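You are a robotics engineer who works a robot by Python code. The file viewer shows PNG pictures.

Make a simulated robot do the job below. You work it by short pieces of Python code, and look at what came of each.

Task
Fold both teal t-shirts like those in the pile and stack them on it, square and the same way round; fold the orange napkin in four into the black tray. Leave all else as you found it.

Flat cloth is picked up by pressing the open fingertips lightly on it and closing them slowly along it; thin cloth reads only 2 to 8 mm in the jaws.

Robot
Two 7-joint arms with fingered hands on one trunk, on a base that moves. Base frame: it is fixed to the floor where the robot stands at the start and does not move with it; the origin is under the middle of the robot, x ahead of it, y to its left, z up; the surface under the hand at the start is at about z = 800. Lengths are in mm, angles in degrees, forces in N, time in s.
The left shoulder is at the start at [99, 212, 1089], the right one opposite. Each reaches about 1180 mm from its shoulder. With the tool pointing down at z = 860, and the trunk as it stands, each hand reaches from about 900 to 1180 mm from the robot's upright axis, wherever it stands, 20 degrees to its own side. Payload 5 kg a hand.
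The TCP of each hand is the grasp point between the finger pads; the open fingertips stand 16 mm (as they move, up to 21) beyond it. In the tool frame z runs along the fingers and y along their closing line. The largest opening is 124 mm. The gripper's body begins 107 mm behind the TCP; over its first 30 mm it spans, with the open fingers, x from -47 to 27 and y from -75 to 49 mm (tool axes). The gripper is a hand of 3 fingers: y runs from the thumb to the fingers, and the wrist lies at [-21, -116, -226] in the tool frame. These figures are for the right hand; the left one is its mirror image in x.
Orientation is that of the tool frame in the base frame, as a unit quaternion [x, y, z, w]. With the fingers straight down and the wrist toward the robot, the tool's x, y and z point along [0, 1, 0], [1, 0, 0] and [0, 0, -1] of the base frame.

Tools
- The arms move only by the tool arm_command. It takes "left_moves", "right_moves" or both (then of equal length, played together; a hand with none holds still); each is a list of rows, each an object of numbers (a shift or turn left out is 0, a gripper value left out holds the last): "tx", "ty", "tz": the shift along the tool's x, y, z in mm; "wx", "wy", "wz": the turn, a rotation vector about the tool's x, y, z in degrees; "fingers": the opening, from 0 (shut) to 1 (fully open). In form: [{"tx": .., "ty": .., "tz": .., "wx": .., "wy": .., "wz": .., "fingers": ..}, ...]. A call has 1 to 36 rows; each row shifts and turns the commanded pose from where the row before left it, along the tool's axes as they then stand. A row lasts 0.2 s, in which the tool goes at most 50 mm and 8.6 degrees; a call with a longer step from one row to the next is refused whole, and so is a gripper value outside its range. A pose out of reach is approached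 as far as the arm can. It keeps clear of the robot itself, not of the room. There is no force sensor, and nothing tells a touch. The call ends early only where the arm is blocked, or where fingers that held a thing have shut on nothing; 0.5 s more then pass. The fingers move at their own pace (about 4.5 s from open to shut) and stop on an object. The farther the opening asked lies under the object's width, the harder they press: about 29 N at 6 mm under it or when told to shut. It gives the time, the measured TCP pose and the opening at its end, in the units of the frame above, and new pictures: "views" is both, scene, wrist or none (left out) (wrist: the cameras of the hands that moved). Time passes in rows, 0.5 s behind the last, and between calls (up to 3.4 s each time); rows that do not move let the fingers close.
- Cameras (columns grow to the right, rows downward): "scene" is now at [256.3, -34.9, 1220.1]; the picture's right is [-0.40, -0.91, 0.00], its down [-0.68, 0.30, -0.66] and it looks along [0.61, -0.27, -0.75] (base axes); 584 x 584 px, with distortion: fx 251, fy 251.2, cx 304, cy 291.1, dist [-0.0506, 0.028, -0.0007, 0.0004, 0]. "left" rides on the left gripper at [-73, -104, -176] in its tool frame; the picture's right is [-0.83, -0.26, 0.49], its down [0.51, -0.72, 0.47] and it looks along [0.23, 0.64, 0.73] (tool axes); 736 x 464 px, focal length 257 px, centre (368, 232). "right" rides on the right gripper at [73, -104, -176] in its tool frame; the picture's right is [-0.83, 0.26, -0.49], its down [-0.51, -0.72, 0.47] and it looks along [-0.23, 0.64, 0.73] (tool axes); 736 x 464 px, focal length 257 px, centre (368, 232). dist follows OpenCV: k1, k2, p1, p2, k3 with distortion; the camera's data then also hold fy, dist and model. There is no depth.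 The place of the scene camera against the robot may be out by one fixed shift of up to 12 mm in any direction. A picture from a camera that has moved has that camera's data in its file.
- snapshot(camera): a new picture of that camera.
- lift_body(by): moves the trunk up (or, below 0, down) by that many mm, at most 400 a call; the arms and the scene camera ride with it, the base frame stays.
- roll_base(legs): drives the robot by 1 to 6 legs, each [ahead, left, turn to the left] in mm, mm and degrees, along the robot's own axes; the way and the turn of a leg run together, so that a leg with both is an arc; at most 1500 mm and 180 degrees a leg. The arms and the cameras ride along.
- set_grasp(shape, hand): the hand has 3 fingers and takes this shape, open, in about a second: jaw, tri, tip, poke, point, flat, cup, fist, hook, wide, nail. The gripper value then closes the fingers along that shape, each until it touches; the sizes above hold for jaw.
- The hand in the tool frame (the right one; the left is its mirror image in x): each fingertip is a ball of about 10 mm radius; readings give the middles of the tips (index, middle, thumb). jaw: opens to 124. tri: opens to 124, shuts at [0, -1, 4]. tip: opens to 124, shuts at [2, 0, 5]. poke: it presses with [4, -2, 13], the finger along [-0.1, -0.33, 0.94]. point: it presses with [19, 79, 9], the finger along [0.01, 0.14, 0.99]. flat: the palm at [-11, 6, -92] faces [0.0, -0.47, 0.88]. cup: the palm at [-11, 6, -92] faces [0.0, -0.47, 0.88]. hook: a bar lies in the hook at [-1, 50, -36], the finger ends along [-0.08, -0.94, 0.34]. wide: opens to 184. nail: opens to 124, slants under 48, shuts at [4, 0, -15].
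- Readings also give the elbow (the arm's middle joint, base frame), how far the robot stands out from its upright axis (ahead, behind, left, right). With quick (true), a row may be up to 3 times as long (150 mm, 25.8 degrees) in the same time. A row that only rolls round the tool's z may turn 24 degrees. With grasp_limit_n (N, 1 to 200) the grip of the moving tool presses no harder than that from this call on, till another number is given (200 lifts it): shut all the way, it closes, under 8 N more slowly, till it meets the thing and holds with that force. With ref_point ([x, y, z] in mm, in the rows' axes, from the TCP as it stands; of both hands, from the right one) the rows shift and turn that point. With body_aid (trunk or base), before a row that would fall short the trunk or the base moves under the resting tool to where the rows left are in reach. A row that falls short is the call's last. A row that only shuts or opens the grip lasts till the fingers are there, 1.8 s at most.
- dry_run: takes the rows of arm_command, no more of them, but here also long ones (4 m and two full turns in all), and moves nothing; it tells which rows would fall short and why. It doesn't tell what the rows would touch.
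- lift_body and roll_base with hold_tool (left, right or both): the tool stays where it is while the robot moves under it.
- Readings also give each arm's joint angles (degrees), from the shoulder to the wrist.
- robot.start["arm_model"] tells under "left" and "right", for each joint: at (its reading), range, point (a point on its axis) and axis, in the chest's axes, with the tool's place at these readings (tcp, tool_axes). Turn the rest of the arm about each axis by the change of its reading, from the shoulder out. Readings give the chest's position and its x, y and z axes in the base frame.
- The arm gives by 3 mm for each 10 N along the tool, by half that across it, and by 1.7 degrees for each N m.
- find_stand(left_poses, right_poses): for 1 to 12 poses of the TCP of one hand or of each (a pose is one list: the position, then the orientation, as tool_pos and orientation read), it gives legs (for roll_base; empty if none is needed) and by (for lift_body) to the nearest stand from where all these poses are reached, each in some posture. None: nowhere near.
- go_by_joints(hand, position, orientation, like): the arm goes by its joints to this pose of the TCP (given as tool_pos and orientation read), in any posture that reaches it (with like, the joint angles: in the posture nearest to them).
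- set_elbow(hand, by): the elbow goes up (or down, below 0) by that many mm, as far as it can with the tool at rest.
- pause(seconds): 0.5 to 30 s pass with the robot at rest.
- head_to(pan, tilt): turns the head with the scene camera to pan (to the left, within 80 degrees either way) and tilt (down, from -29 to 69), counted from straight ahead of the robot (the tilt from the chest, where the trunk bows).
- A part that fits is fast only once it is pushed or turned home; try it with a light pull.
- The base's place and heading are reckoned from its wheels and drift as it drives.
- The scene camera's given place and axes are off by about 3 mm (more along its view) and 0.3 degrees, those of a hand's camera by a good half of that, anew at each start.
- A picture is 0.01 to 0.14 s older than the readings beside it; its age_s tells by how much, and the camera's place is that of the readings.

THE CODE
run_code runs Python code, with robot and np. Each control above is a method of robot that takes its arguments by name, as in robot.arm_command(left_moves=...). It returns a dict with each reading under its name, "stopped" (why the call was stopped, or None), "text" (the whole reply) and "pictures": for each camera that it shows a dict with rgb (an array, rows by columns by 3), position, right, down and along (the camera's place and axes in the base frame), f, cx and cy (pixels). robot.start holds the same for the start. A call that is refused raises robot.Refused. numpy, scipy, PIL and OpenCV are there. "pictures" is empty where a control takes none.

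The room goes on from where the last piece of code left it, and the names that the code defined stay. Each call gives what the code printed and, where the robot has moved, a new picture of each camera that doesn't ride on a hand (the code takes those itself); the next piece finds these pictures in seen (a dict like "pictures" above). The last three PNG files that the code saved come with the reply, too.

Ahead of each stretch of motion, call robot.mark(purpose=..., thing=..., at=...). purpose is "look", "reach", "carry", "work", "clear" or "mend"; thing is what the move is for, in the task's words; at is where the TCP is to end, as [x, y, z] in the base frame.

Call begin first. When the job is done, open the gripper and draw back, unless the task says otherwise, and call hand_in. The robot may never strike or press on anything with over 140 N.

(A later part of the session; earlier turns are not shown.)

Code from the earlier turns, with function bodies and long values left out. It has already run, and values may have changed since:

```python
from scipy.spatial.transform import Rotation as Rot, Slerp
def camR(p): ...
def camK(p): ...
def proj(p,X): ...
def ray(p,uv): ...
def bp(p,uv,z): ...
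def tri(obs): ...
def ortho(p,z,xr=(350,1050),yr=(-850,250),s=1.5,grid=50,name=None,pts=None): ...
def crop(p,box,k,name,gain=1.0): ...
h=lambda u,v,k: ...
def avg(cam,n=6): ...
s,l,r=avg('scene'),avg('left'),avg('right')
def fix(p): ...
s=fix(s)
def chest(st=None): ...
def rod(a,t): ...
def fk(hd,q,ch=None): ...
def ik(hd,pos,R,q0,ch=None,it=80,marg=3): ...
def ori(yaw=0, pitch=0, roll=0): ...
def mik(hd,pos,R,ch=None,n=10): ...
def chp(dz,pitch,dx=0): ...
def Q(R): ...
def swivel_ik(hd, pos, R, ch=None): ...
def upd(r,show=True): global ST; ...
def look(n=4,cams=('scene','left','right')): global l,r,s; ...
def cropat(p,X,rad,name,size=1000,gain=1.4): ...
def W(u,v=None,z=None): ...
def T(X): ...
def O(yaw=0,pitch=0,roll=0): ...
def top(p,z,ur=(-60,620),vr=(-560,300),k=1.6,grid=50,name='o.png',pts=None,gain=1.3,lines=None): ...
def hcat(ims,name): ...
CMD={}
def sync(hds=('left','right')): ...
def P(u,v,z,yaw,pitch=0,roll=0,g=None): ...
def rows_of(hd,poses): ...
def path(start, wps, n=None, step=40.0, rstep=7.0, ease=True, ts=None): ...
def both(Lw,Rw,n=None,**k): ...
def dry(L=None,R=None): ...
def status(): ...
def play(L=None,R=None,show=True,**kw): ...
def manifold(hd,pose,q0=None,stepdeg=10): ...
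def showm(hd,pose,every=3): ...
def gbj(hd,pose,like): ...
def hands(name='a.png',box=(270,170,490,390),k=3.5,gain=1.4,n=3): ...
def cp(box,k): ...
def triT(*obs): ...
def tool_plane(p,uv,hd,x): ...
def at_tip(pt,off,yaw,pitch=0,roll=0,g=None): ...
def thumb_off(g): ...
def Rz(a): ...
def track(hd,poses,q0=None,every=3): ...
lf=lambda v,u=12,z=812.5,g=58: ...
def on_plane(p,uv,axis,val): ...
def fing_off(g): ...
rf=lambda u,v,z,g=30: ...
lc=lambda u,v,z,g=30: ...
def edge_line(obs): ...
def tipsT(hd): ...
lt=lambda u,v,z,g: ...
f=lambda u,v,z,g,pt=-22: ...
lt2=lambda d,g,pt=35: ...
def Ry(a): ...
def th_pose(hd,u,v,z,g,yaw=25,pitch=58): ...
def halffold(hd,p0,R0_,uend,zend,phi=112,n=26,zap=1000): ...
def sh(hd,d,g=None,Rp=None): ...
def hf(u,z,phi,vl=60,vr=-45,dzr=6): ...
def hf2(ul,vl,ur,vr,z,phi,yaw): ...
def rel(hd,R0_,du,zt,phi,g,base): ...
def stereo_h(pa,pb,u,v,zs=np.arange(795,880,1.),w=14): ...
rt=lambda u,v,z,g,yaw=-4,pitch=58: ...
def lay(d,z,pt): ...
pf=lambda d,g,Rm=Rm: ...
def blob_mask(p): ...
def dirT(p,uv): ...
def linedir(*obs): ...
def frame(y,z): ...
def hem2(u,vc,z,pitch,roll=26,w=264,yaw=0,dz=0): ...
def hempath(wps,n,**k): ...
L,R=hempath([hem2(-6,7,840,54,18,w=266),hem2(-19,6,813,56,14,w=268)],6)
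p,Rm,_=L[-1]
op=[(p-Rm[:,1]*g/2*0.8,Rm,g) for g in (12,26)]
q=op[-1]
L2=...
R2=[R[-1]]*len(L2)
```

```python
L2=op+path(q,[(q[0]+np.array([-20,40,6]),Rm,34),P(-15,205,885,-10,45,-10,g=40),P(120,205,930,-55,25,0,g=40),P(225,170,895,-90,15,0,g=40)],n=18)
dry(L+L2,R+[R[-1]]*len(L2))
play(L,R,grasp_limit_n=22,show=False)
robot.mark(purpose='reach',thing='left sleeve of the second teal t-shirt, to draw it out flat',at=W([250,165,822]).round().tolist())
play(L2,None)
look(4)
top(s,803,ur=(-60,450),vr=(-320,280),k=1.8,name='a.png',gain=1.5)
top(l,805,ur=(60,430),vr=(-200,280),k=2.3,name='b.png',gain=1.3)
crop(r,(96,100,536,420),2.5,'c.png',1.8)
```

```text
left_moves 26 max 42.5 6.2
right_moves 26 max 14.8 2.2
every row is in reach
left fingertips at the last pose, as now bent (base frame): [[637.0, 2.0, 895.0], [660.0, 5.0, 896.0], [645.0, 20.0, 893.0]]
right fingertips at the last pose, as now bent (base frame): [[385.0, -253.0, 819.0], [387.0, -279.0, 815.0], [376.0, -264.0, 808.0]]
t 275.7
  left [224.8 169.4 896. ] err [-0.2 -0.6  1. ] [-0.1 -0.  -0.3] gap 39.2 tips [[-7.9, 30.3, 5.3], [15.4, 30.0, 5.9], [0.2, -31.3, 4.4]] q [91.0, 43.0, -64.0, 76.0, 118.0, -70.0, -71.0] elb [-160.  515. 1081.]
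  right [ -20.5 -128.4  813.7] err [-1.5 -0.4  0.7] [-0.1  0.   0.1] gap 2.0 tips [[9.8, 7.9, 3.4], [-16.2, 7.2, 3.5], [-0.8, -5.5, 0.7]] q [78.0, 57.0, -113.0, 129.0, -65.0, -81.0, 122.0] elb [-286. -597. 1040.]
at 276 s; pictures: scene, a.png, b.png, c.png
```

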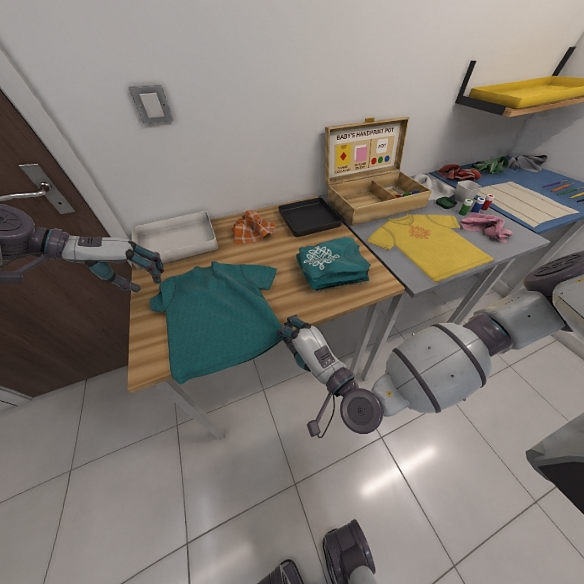

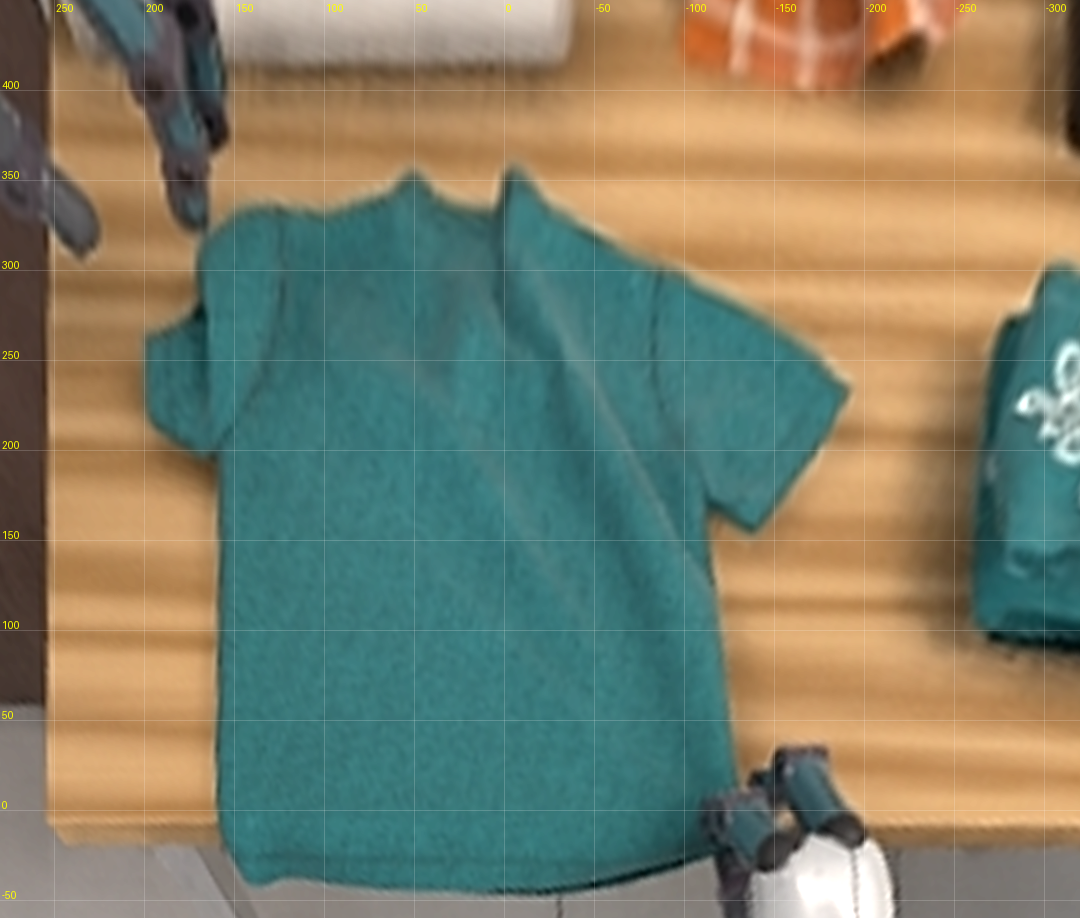

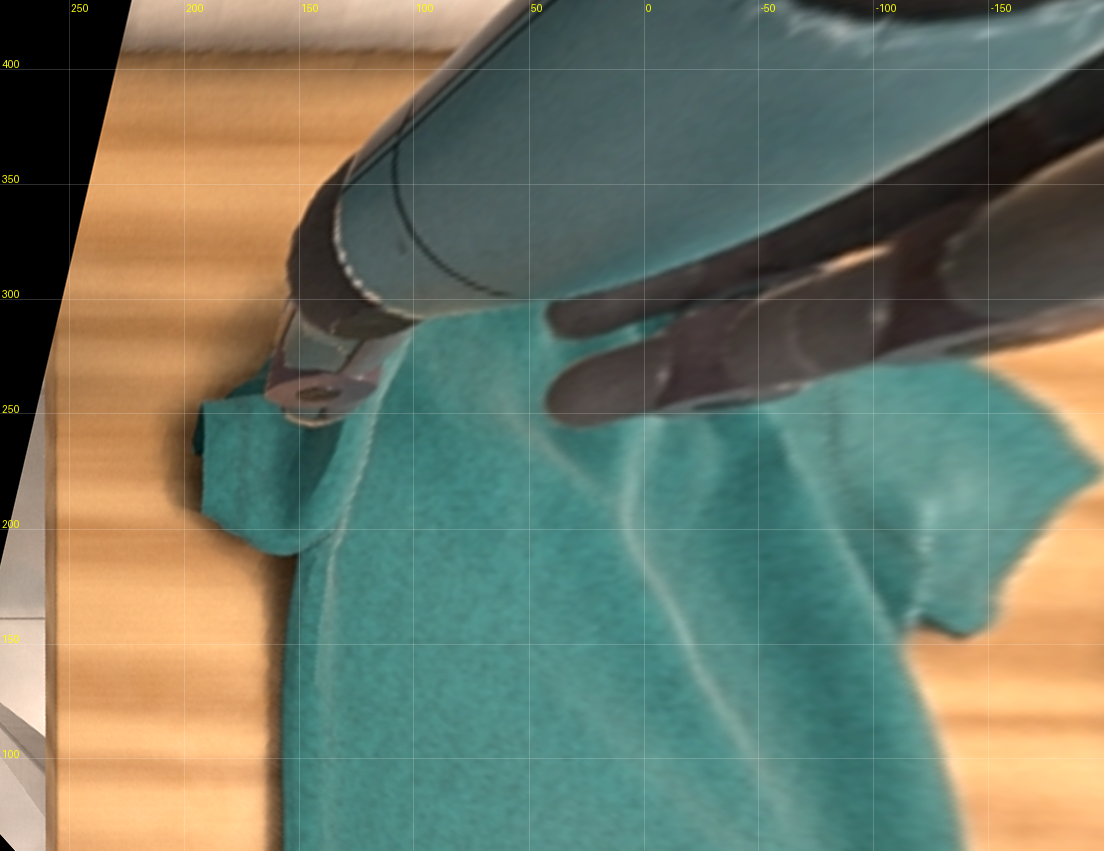

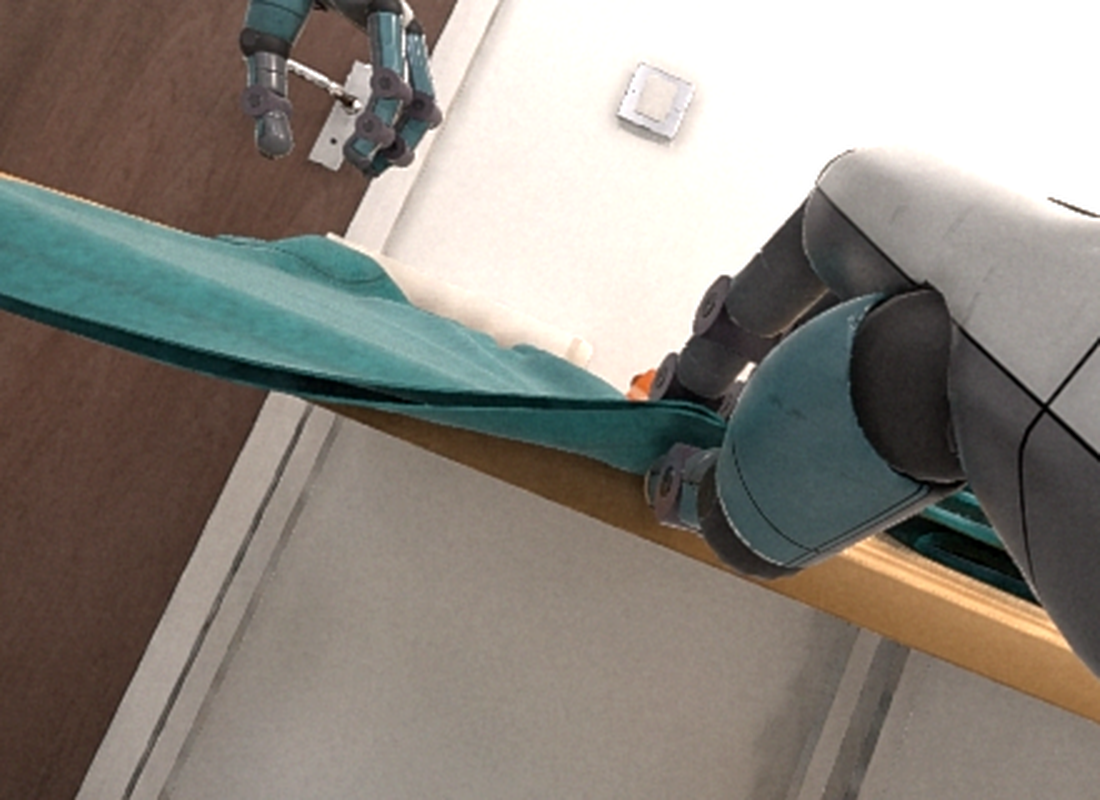

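```python
cropat(l,W([250,165,810]),100,'b.png',1000,1.5)
cropat(s,W([260,165,810]),100,'a.png',900,1.8)
for u,v in [(235,185),(215,175),(250,188),(230,140),(150,100),(200,-20),(200,-60),(200,-140),(100,-70)]: print(u,v,stereo_h(s,l,u,v,w=12))
```

```text
b.png (287, 233, 497, 443) 4.761904761904762
a.png (125, 259, 195, 329) 12.857142857142858
235 185 (np.float64(841.0), np.float32(0.47))
215 175 (np.float64(815.0), np.float32(0.74))
250 188 (np.float64(809.0), np.float32(0.4))
230 140 (np.float64(858.0), np.float32(0.54))
150 100 (np.float64(806.0), np.float32(0.69))
200 -20 (np.float64(807.0), np.float32(0.92))
200 -60 (np.float64(817.0), np.float32(0.88))
200 -140 (np.float64(797.0), np.float32(0.52))
100 -70 (np.float64(806.0), np.float32(0.97))
at 276 s; pictures: b.png, a.png
```

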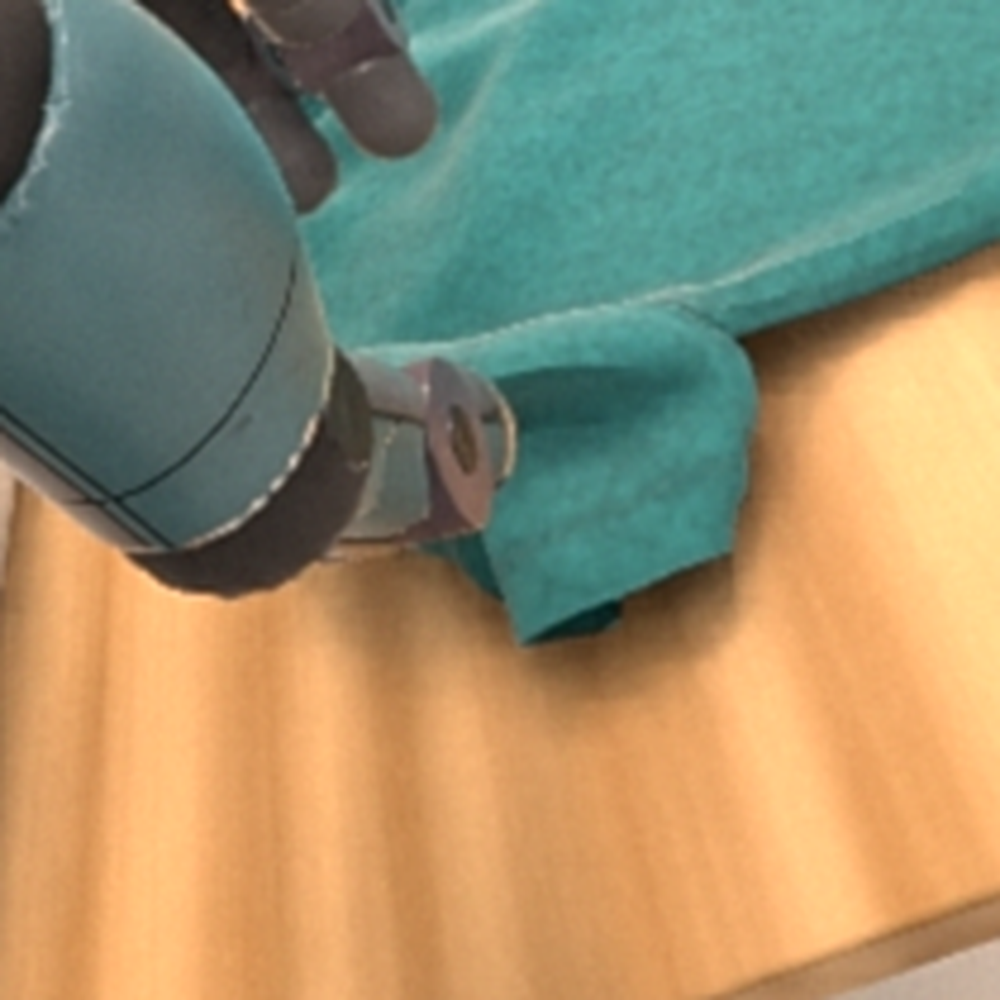

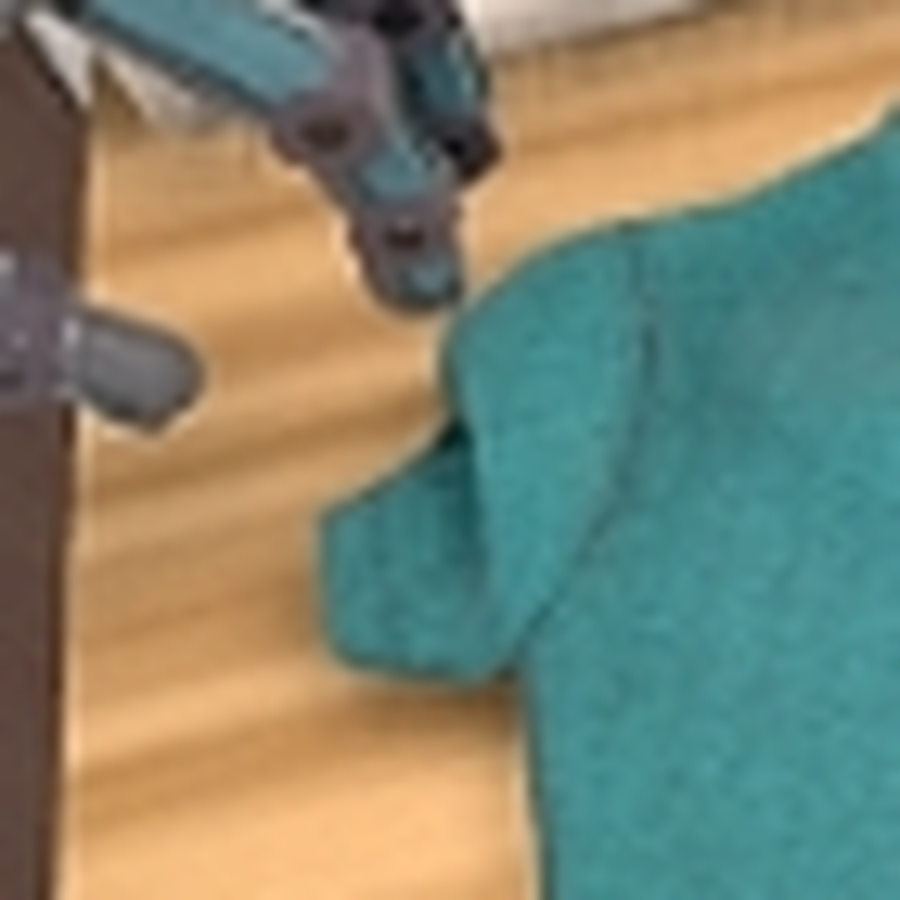

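```python
tp=lambda u,v,z,g=56: at_tip([u,v,z],[0,-(g/2+11),4],-90,26,g=g)
L=path(CMD['left'],[tp(245,184,835),tp(245,181,818)],n=6)+[tp(245,181,813.5),tp(245,181,811.5)]
L+=path(L[-1],[tp(256,226,811)],n=7)
dry(L)
robot.mark(purpose='work',thing='left sleeve of the second teal t-shirt: draw it out flat',at=W(L[-1][0]).round().tolist())
play(L,None)
look(4)
top(s,803,ur=(-60,450),vr=(-320,280),k=1.8,name='a.png',gain=1.5)
cropat(l,W([250,195,810]),100,'b.png',1000,1.5)
```

```text
left_moves 15 max 14.2 3.0
every row is in reach
left fingertips at the last pose, as now bent (base frame): [[669.0, 6.0, 841.0], [692.0, 4.0, 841.0], [681.0, 60.0, 815.0]]
t 279.3
  left [256.2 190.6 835.1] err [ 0.2 -2.1  3.4] [-0.2  0.1 -0.2] gap 56.0 tips [[-7.5, 37.1, 4.6], [15.9, 38.2, 4.7], [-1.0, -39.0, 3.9]] q [86.0, 38.0, -59.0, 59.0, 127.0, -74.0, -87.0] elb [-152.  482. 1039.]
  right [ -20.7 -128.6  813.7] err [-1.7 -0.6  0.7] [-0.1 -0.1  0. ] gap 2.0 tips [[9.8, 7.9, 3.4], [-16.2, 7.2, 3.5], [-0.8, -5.5, 0.7]] q [78.0, 57.0, -113.0, 129.0, -65.0, -81.0, 122.0] elb [-286. -597. 1040.]
b.png (254, 169, 526, 441) 3.676470588235294
at 280 s; pictures: scene, a.png, b.png
```

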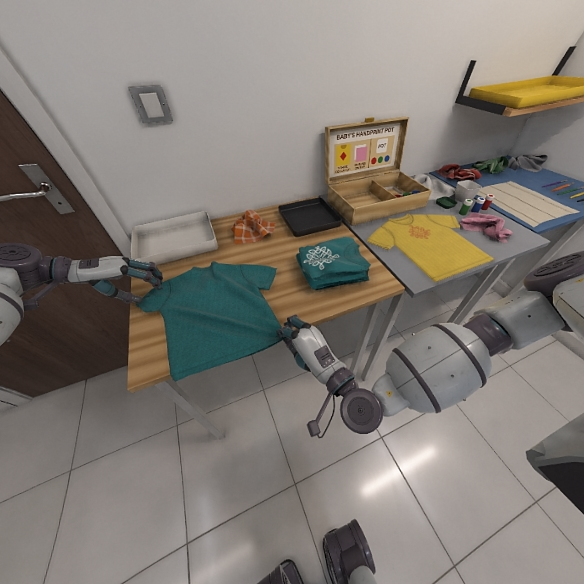

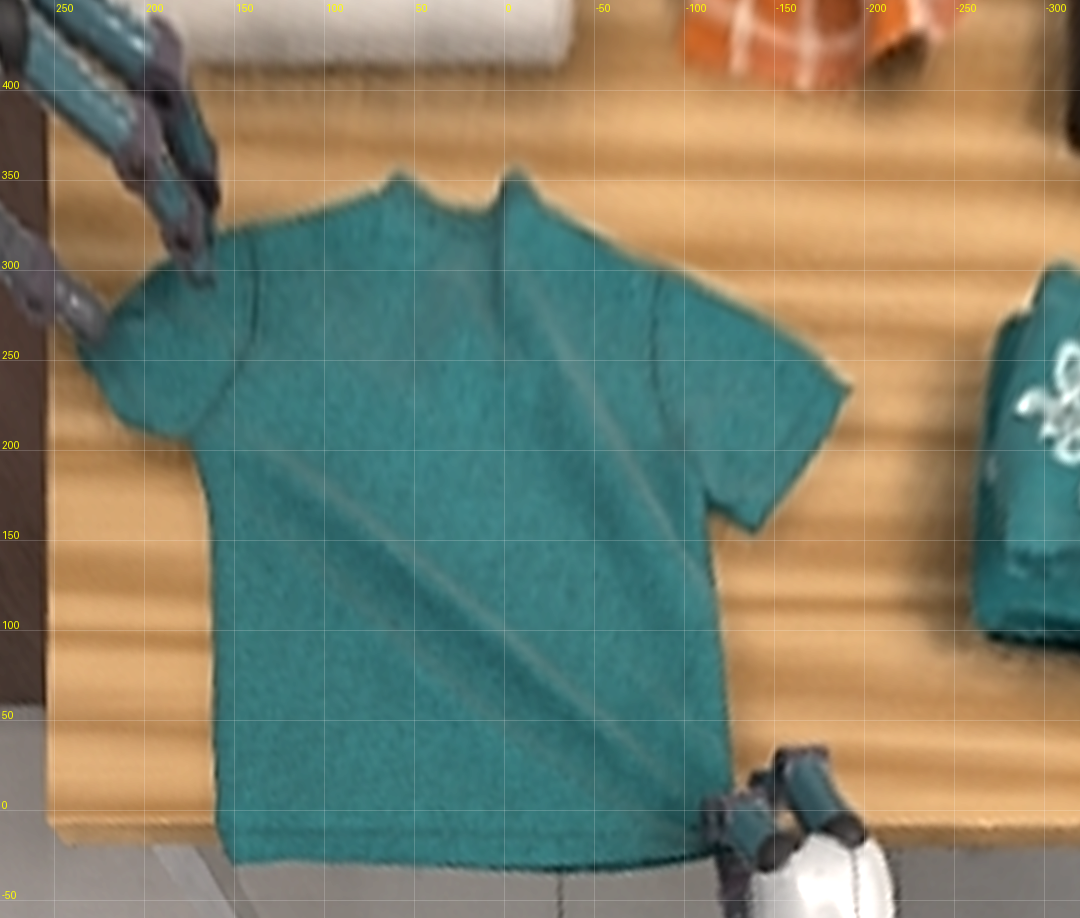

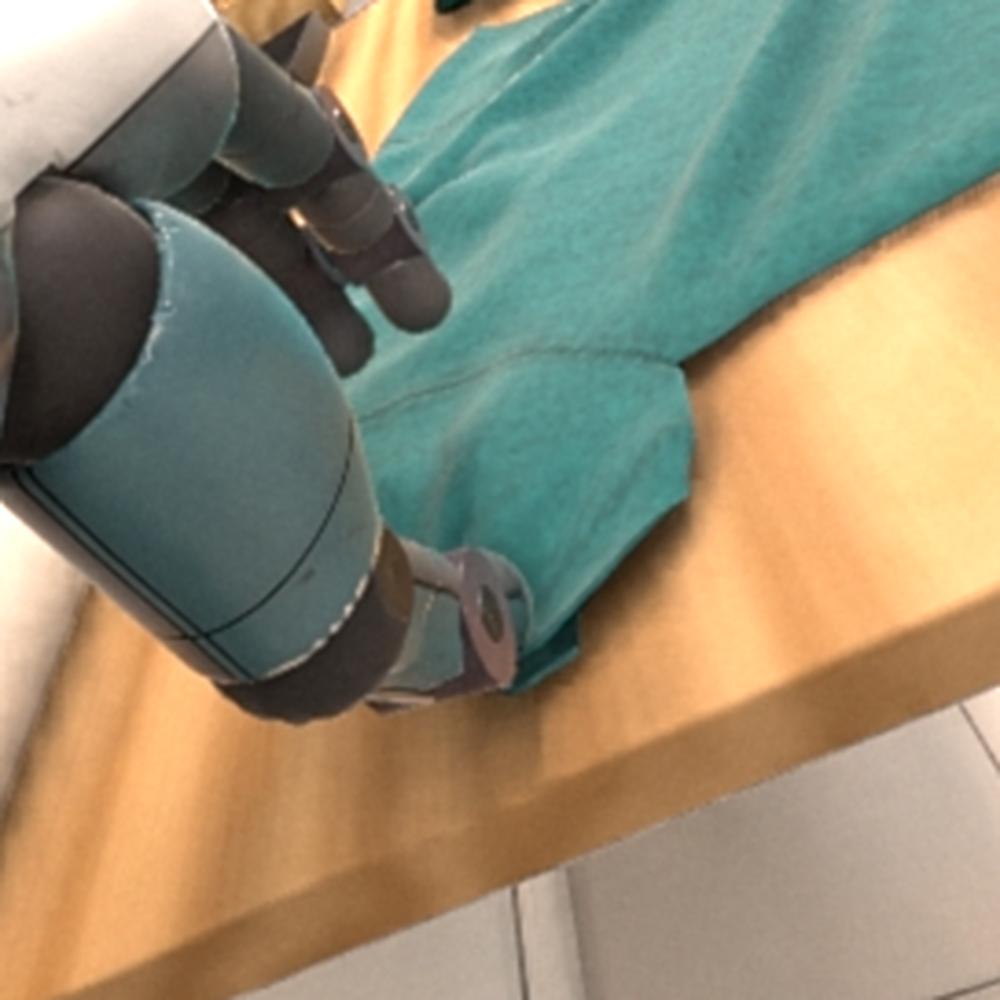

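```python
L=path(CMD['left'],[tp(256,224,835,56),P(250,60,900,-98,12,0,g=34),P(225,-150,868,-110,0,0,g=32)],n=15)
track('left',L,every=4);dry(L)
robot.mark(purpose='reach',thing='right cuff of the second teal t-shirt',at=W([218,-160,815]).round().tolist())
play(L,None)
look(4)
top(s,803,ur=(-60,450),vr=(-320,280),k=1.8,name='a.png',gain=1.5)
top(l,804,ur=(100,350),vr=(-280,20),k=3.4,name='b.png',gain=1.3)
```

```text
0 True [86, 38, -58, 60, 127, -74, -86] m 37 elb [-155.  484. 1040.] wr [277. 395. 996.]
4 True [92, 34, -62, 67, 116, -75, -74] m 40 elb [-118.  453. 1069.] wr [ 290.  281. 1079.]
8 True [96, 24, -67, 67, 108, -75, -68] m 39 elb [ -75.  379. 1084.] wr [ 294.  135. 1106.]
12 True [99, 13, -72, 62, 103, -76, -66] m 36 elb [ -46.  288. 1092.] wr [ 288.   -3. 1103.]
14 True [99, 9, -73, 59, 101, -76, -67] m 31 elb [ -41.  252. 1093.] wr [ 284.  -48. 1094.]
left_moves 15 max 34.0 3.2
every row is in reach
left fingertips at the last pose, as now bent (base frame): [[598.0, -335.0, 864.0], [619.0, -346.0, 864.0], [637.0, -269.0, 866.0]]
t 282.9
  left [ 224.6 -151.1  868.7] err [-0.4 -1.1  0.7] [ 0.2  0.1 -0. ] gap 31.4 tips [[-7.5, 25.0, 5.5], [15.0, 24.5, 5.4], [0.2, -26.7, 4.3]] q [102.0, 9.0, -78.0, 59.0, 105.0, -74.0, -67.0] elb [ -37.  255. 1108.]
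  right [ -20.2 -128.8  813.2] err [-1.2 -0.8  0.2] [-0.1  0.   0.1] gap 2.0 tips [[9.8, 7.9, 3.4], [-16.2, 7.2, 3.5], [-0.8, -5.5, 0.7]] q [78.0, 57.0, -113.0, 129.0, -65.0, -81.0, 122.0] elb [-286. -597. 1039.]
at 283 s; pictures: scene, a.png, b.png
```

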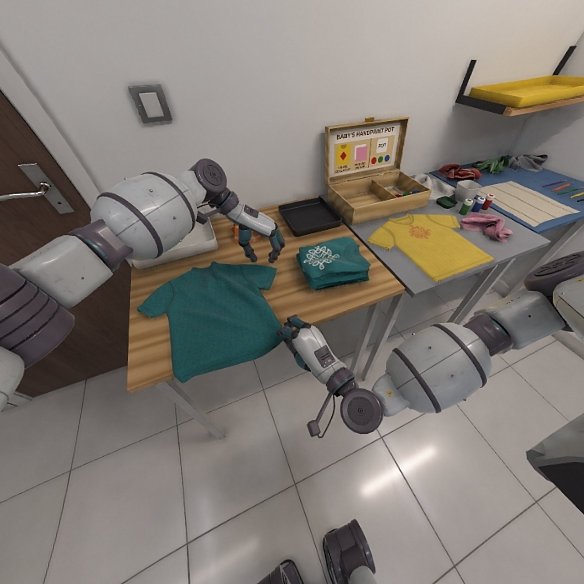

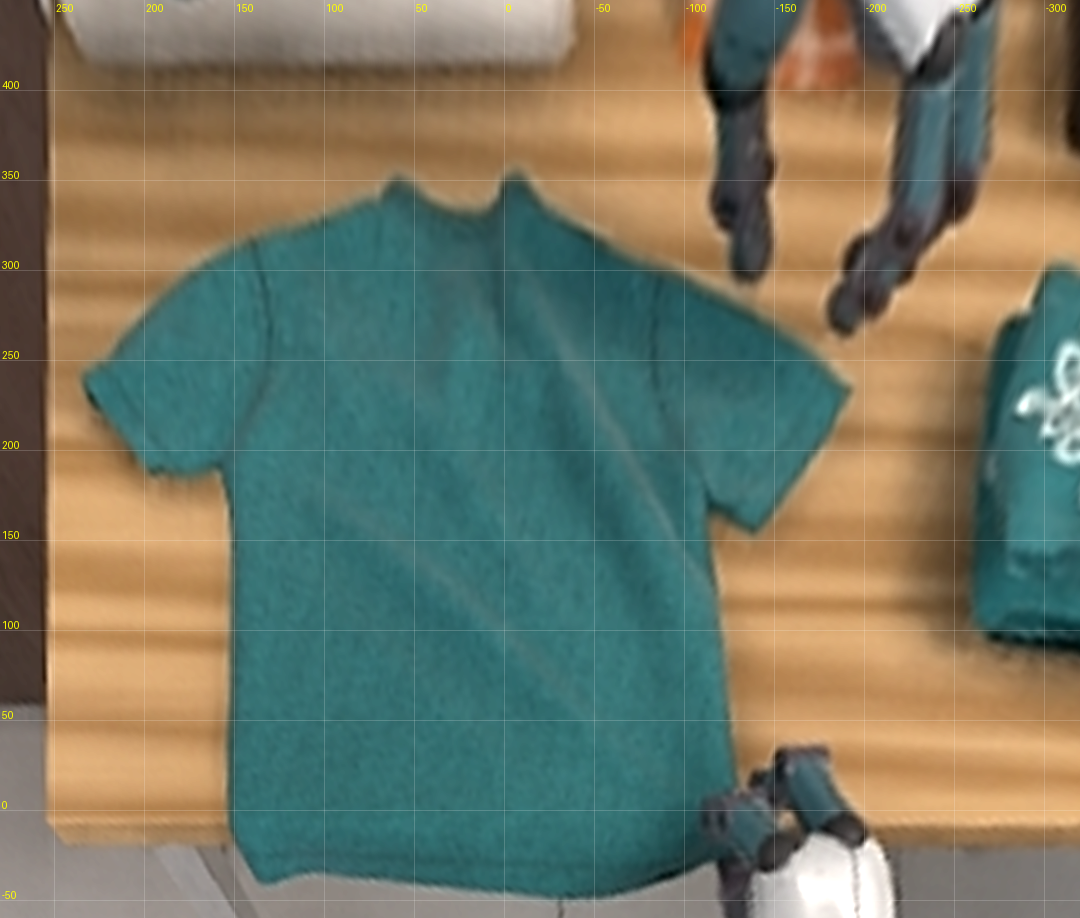

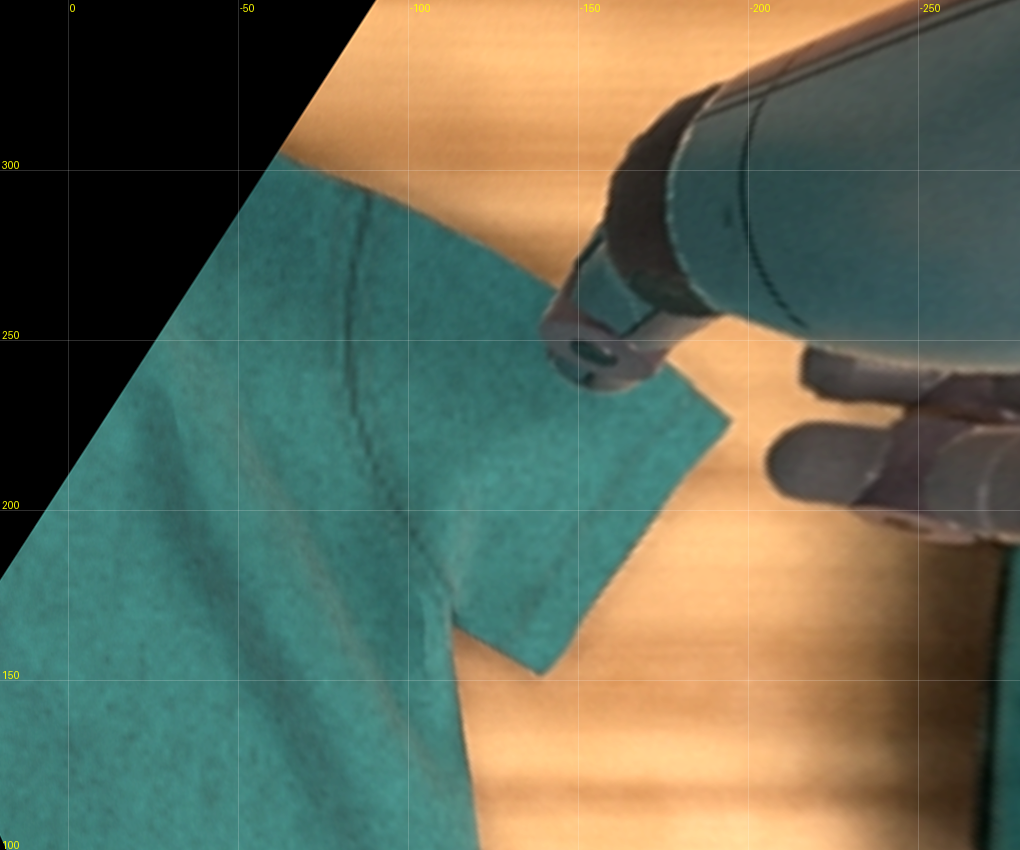

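```python
c=np.array([219,-155.]);yw=-120
L=path(CMD['left'],[P(*c,826,yw,g=32)],n=4)+[P(*c,819,yw,g=32),P(*c,815,yw,g=32)]
L+=[P(*c,815,yw,g=g) for g in (27,22,17,12,7,3,0,0)]
dry(L)
play(L,None,grasp_limit_n=20)
robot.mark(purpose='work',thing='right sleeve of the second teal t-shirt: draw it out flat',at=W([250,-176,824]).round().tolist())
L=path(CMD['left'],[P(226,-160,822,-118,g=0),P(250,-176,824,-112,g=0)],n=5)
play(L,None,grasp_limit_n=20)
look(4)
top(s,803,ur=(-60,450),vr=(-320,280),k=1.8,name='a.png',gain=1.5)
crop(l,(230,130,630,460),2.7,'b.png',1.5)
```

```text
left_moves 14 max 14.8 3.5
every row is in reach
left fingertips at the last pose, as now bent (base frame): [[594.0, -325.0, 811.0], [613.0, -338.0, 811.0], [630.0, -287.0, 812.0]]
t 286.7
  left [ 218.5 -155.5  816.1] err [-0.5 -0.5  1.1] [ 0.   0.1 -0.1] gap 8.0 tips [[-8.8, 11.5, 4.0], [15.1, 8.6, 2.6], [-0.7, -4.3, -0.5]] q [99.0, 5.0, -79.0, 51.0, 107.0, -78.0, -81.0] elb [ -41.  219. 1088.]
  right [ -20.3 -128.6  813.4] err [-1.3 -0.6  0.4] [-0.1 -0.   0.1] gap 2.0 tips [[9.8, 7.9, 3.4], [-16.2, 7.2, 3.5], [-0.8, -5.5, 0.7]] q [78.0, 57.0, -113.0, 129.0, -65.0, -81.0, 122.0] elb [-286. -598. 1040.]
t 288.2
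  left [ 249.2 -177.4  825. ] err [-0.8 -1.4  1. ] [ 0.2 -0.  -0.2] gap 6.7 tips [[-8.8, 11.5, 4.0], [15.6, 9.0, 3.1], [0.8, -4.9, 0.9]] q [100.0, 1.0, -78.0, 44.0, 105.0, -75.0, -77.0] elb [ -38.  189. 1097.]
  right [ -20.1 -128.7  813.4] err [-1.1 -0.7  0.4] [-0.1  0.   0.1] gap 2.0 tips [[9.8, 7.9, 3.4], [-16.2, 7.2, 3.5], [-0.8, -5.5, 0.7]] q [78.0, 57.0, -113.0, 129.0, -65.0, -81.0, 122.0] elb [-286. -597. 1039.]
at 288 s; pictures: scene, a.png, b.png
```

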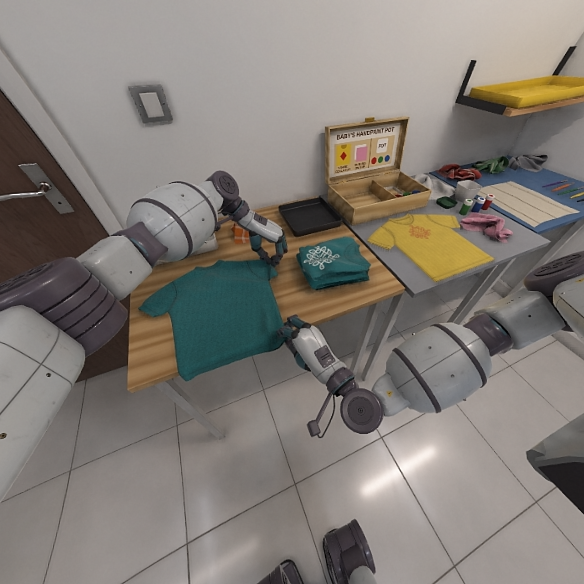

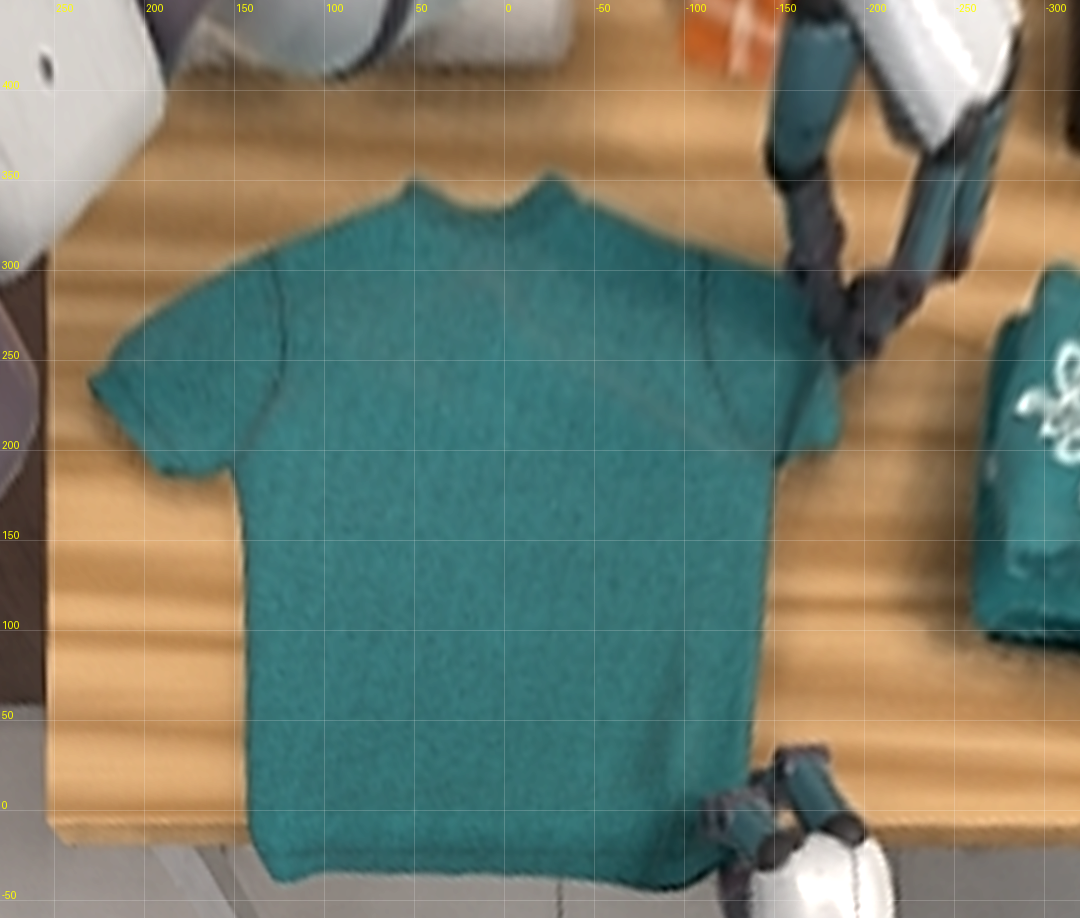

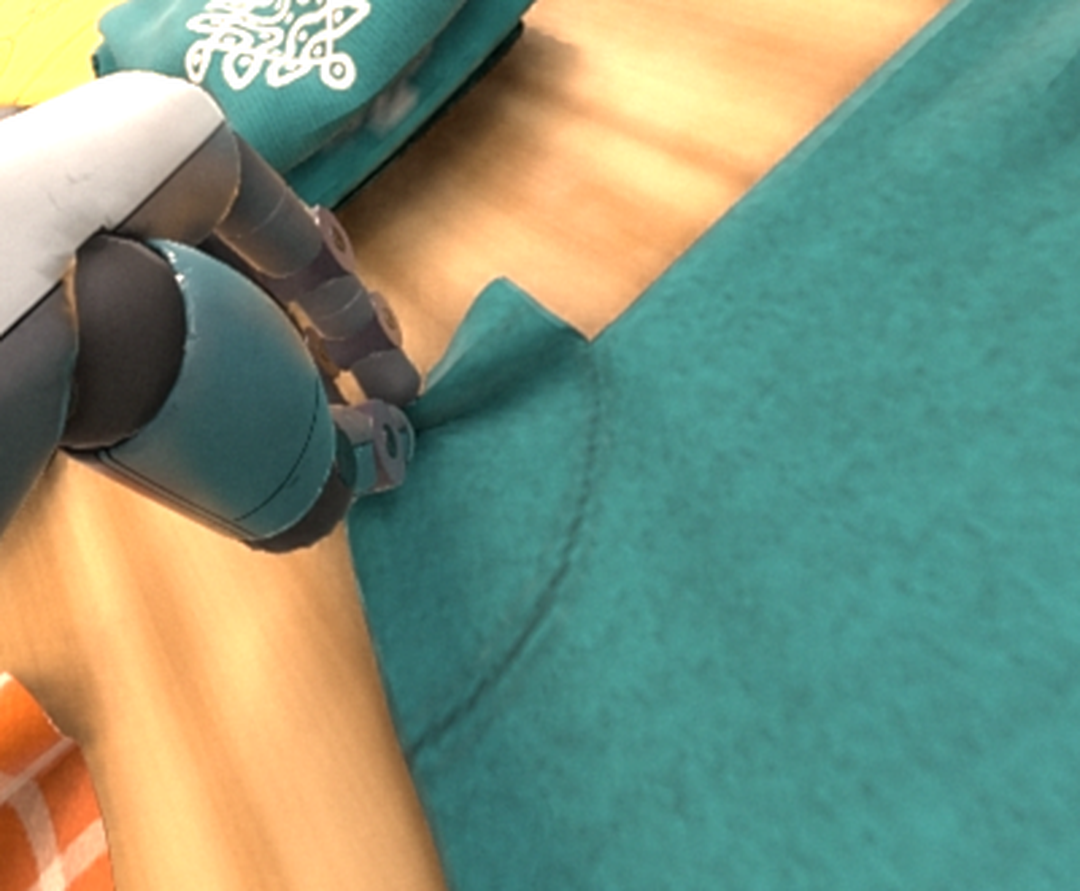

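```python
def rollz(a): return Rot.from_euler('z',a,degrees=True).as_matrix()
def sm(n):
    w=np.minimum(1,np.minimum(np.arange(n)+.8,n-np.arange(n)-.2)/2.);return np.cumsum(w)/w.sum()
n=22;p0=CMD['right'][0].copy();R=[];L=[];pl=CMD['left'][0].copy()
for t in sm(n):
    a=np.pi*t;x=(1-np.cos(a))/2*0.5+t*0.5
    pos=np.array([p0[0]+(-17-p0[0])*t,p0[1]+(-27-p0[1])*x,p0[2]+(828-p0[2])*t+36*np.sin(a)])
    R.append((pos,ori(-6*t,56-t,14*(1-t))@rollz(-168*t),0))
    pos=np.array([pl[0]+(245-pl[0])*t,pl[1]+(24-pl[1])*x,pl[2]+(829-pl[2])*t+68*np.sin(a)])
    L.append((pos,ori(-112+38*t,35*t**1.5,0),0))
track('right',R,every=4);track('left',L,every=5);dry(L,R)
```

```text
0 True [77, 58, -111, 129, -66, -78, 119] m 14 elb [-292. -601. 1040.] wr [-259. -207.  839.]
4 True [81, 64, -108, 133, -66, -58, 94] m 11 elb [-310. -626. 1077.] wr [-237. -233.  885.]
8 True [90, 65, -108, 137, -45, -40, 56] m 6 elb [-296. -631. 1114.] wr [-208. -229.  950.]
12 True [109, 57, -119, 139, -7, -39, 11] m 4 elb [-217. -597. 1174.] wr [-178. -187. 1012.]
16 True [123, 42, -126, 137, 25, -49, -20] m 6 elb [-121. -509. 1247.] wr [-152. -114. 1051.]
20 True [127, 27, -126, 132, 49, -61, -45] m 12 elb [ -59. -401. 1279.] wr [-135.  -27. 1055.]
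21 True [125, 26, -125, 131, 51, -64, -48] m 13 elb [ -55. -396. 1272.] wr [-134.  -18. 1054.]
0 True [100, 2, -77, 45, 105, -75, -76] m 25 elb [ -38.  195. 1097.] wr [ 312.  -73. 1054.]
5 True [99, 12, -73, 59, 105, -71, -64] m 34 elb [ -43.  274. 1094.] wr [ 298.   -9. 1090.]
10 True [95, 22, -67, 69, 106, -65, -58] m 44 elb [ -71.  357. 1069.] wr [ 277.   84. 1090.]
15 True [86, 30, -59, 76, 108, -57, -59] m 52 elb [-123.  421. 1020.] wr [ 246.  177. 1041.]
20 True [73, 33, -49, 79, 113, -48, -67] m 51 elb [-186.  446.  953.] wr [207. 242. 955.]
21 True [71, 32, -48, 79, 113, -48, -68] m 51 elb [-192.  445.  946.] wr [204. 245. 947.]
left_moves 22 max 12.7 3.1
right_moves 22 max 7.0 8.0
every row is in reach
left fingertips at the last pose, as now bent (base frame): [[648.0, -147.0, 833.0], [671.0, -139.0, 832.0], [654.0, -129.0, 826.0]]
right fingertips at the last pose, as now bent (base frame): [[384.0, -170.0, 818.0], [392.0, -146.0, 824.0], [392.0, -164.0, 833.0]]
at 288 s; pictures: scene
```

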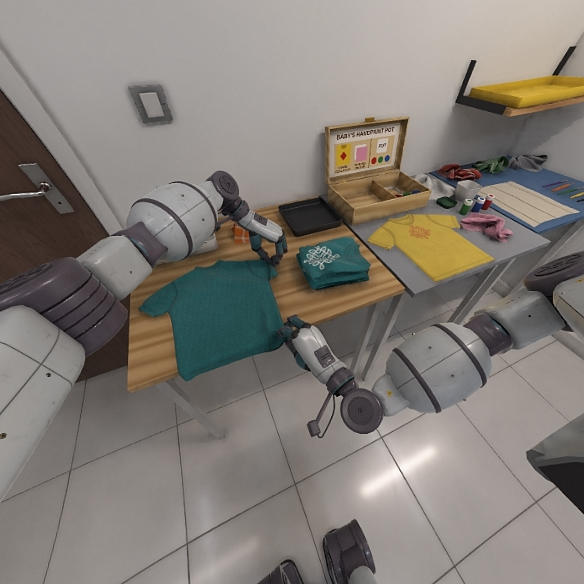

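```python
robot.mark(purpose='work',thing='second teal t-shirt: fold the right side in',at=W([-17,-27,828]).round().tolist())
play(L,R,grasp_limit_n=21)
look(4)
top(s,806,ur=(-80,400),vr=(-200,260),k=2.2,name='a.png',gain=1.5)
crop(l,(130,60,700,460),2,'b.png',1.5)
crop(r,(36,60,606,460),2,'c.png',1.8)
```

```text
t 293.3
  left [244.6  22.4 829.9] err [-0.4 -1.6  0.9] [ 0.1  0.1 -0. ] gap 1.5 tips [[-8.7, 10.0, 4.0], [16.5, 9.2, 3.6], [1.4, -3.3, 0.8]] q [75.0, 35.0, -56.0, 79.0, 120.0, -44.0, -71.0] elb [-182.  461.  973.]
  right [-18.7 -28.1 828.2] err [-1.7 -1.1  0.2] [ 0.1  0.1 -0. ] gap 0.0 tips [[8.9, 4.0, 3.8], [-16.0, 10.2, 3.4], [-5.0, -4.9, 0.8]] q [127.0, 25.0, -127.0, 131.0, 51.0, -62.0, -47.0] elb [ -54. -386. 1288.]
at 293 s; pictures: scene, a.png, b.png, c.png
```

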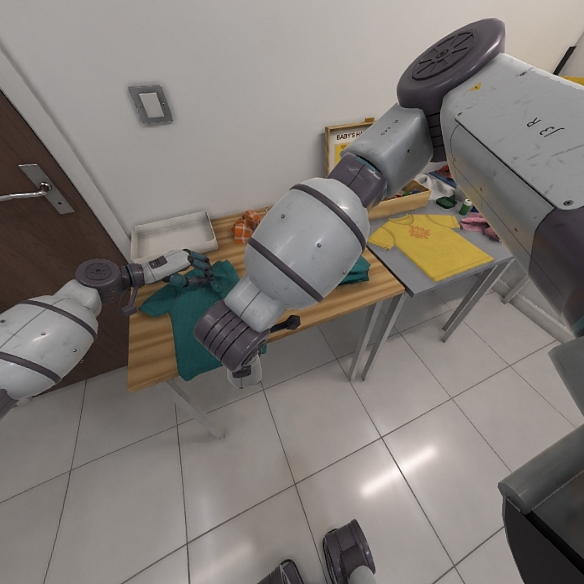

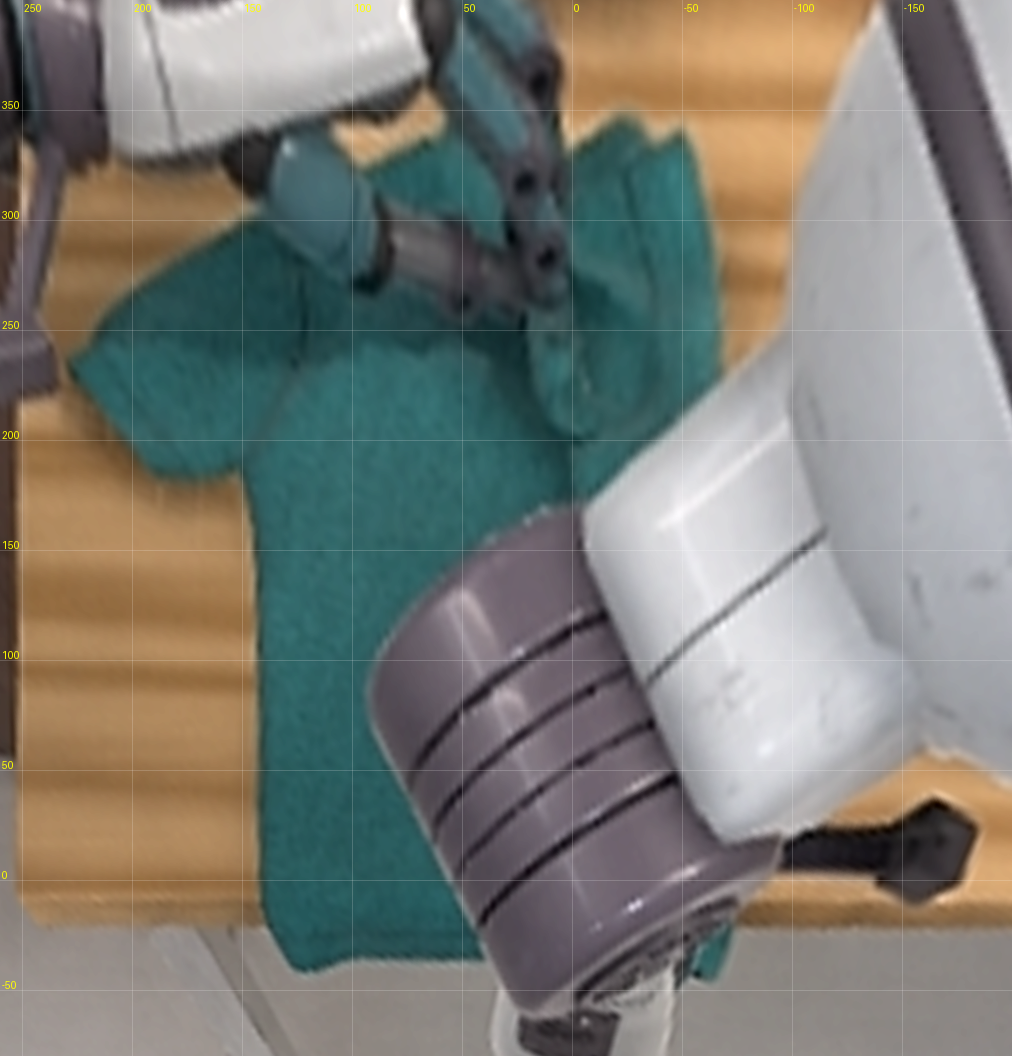

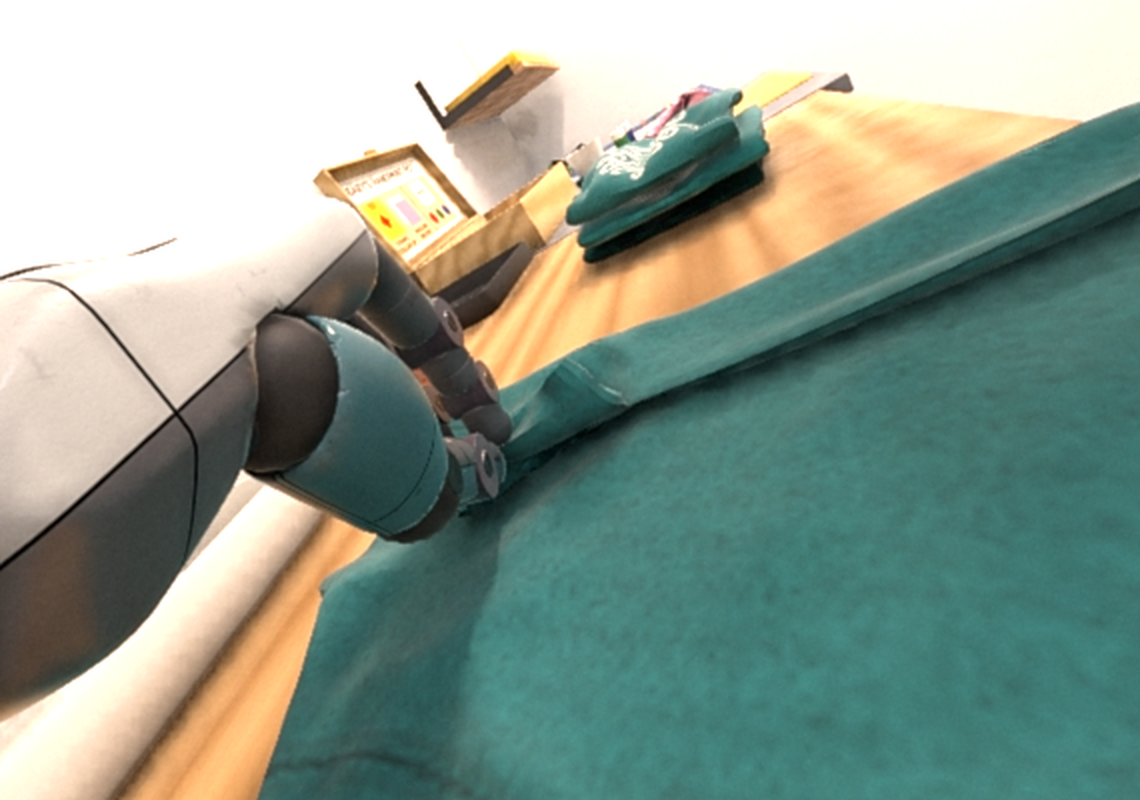

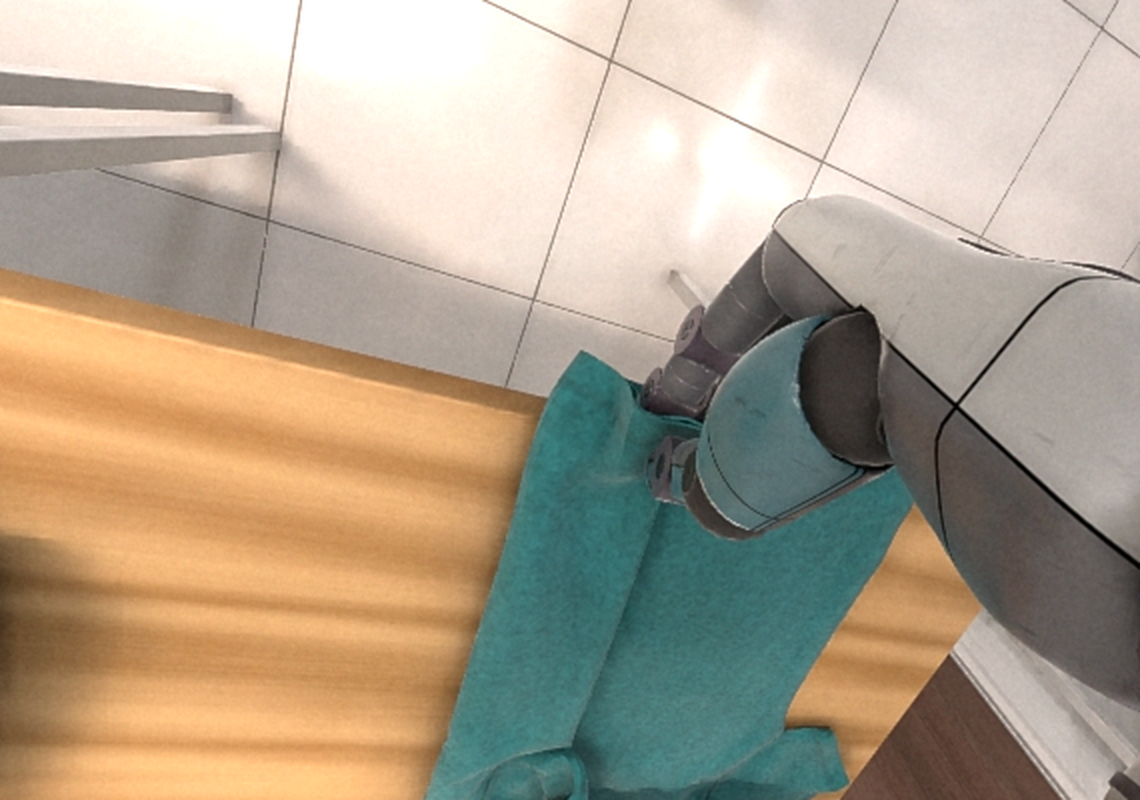

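```python
top(r,812,ur=(-80,400),vr=(-200,260),k=2.2,name='c.png',gain=1.7)
top(s,812,ur=(150,400),vr=(-120,130),k=4,name='a.png',gain=1.7)
cropat(l,W([240,10,820]),70,'b.png',1000,1.8)
```

```text
b.png (288, 189, 476, 377) 5.319148936170213
at 293 s; pictures: c.png, a.png, b.png
```

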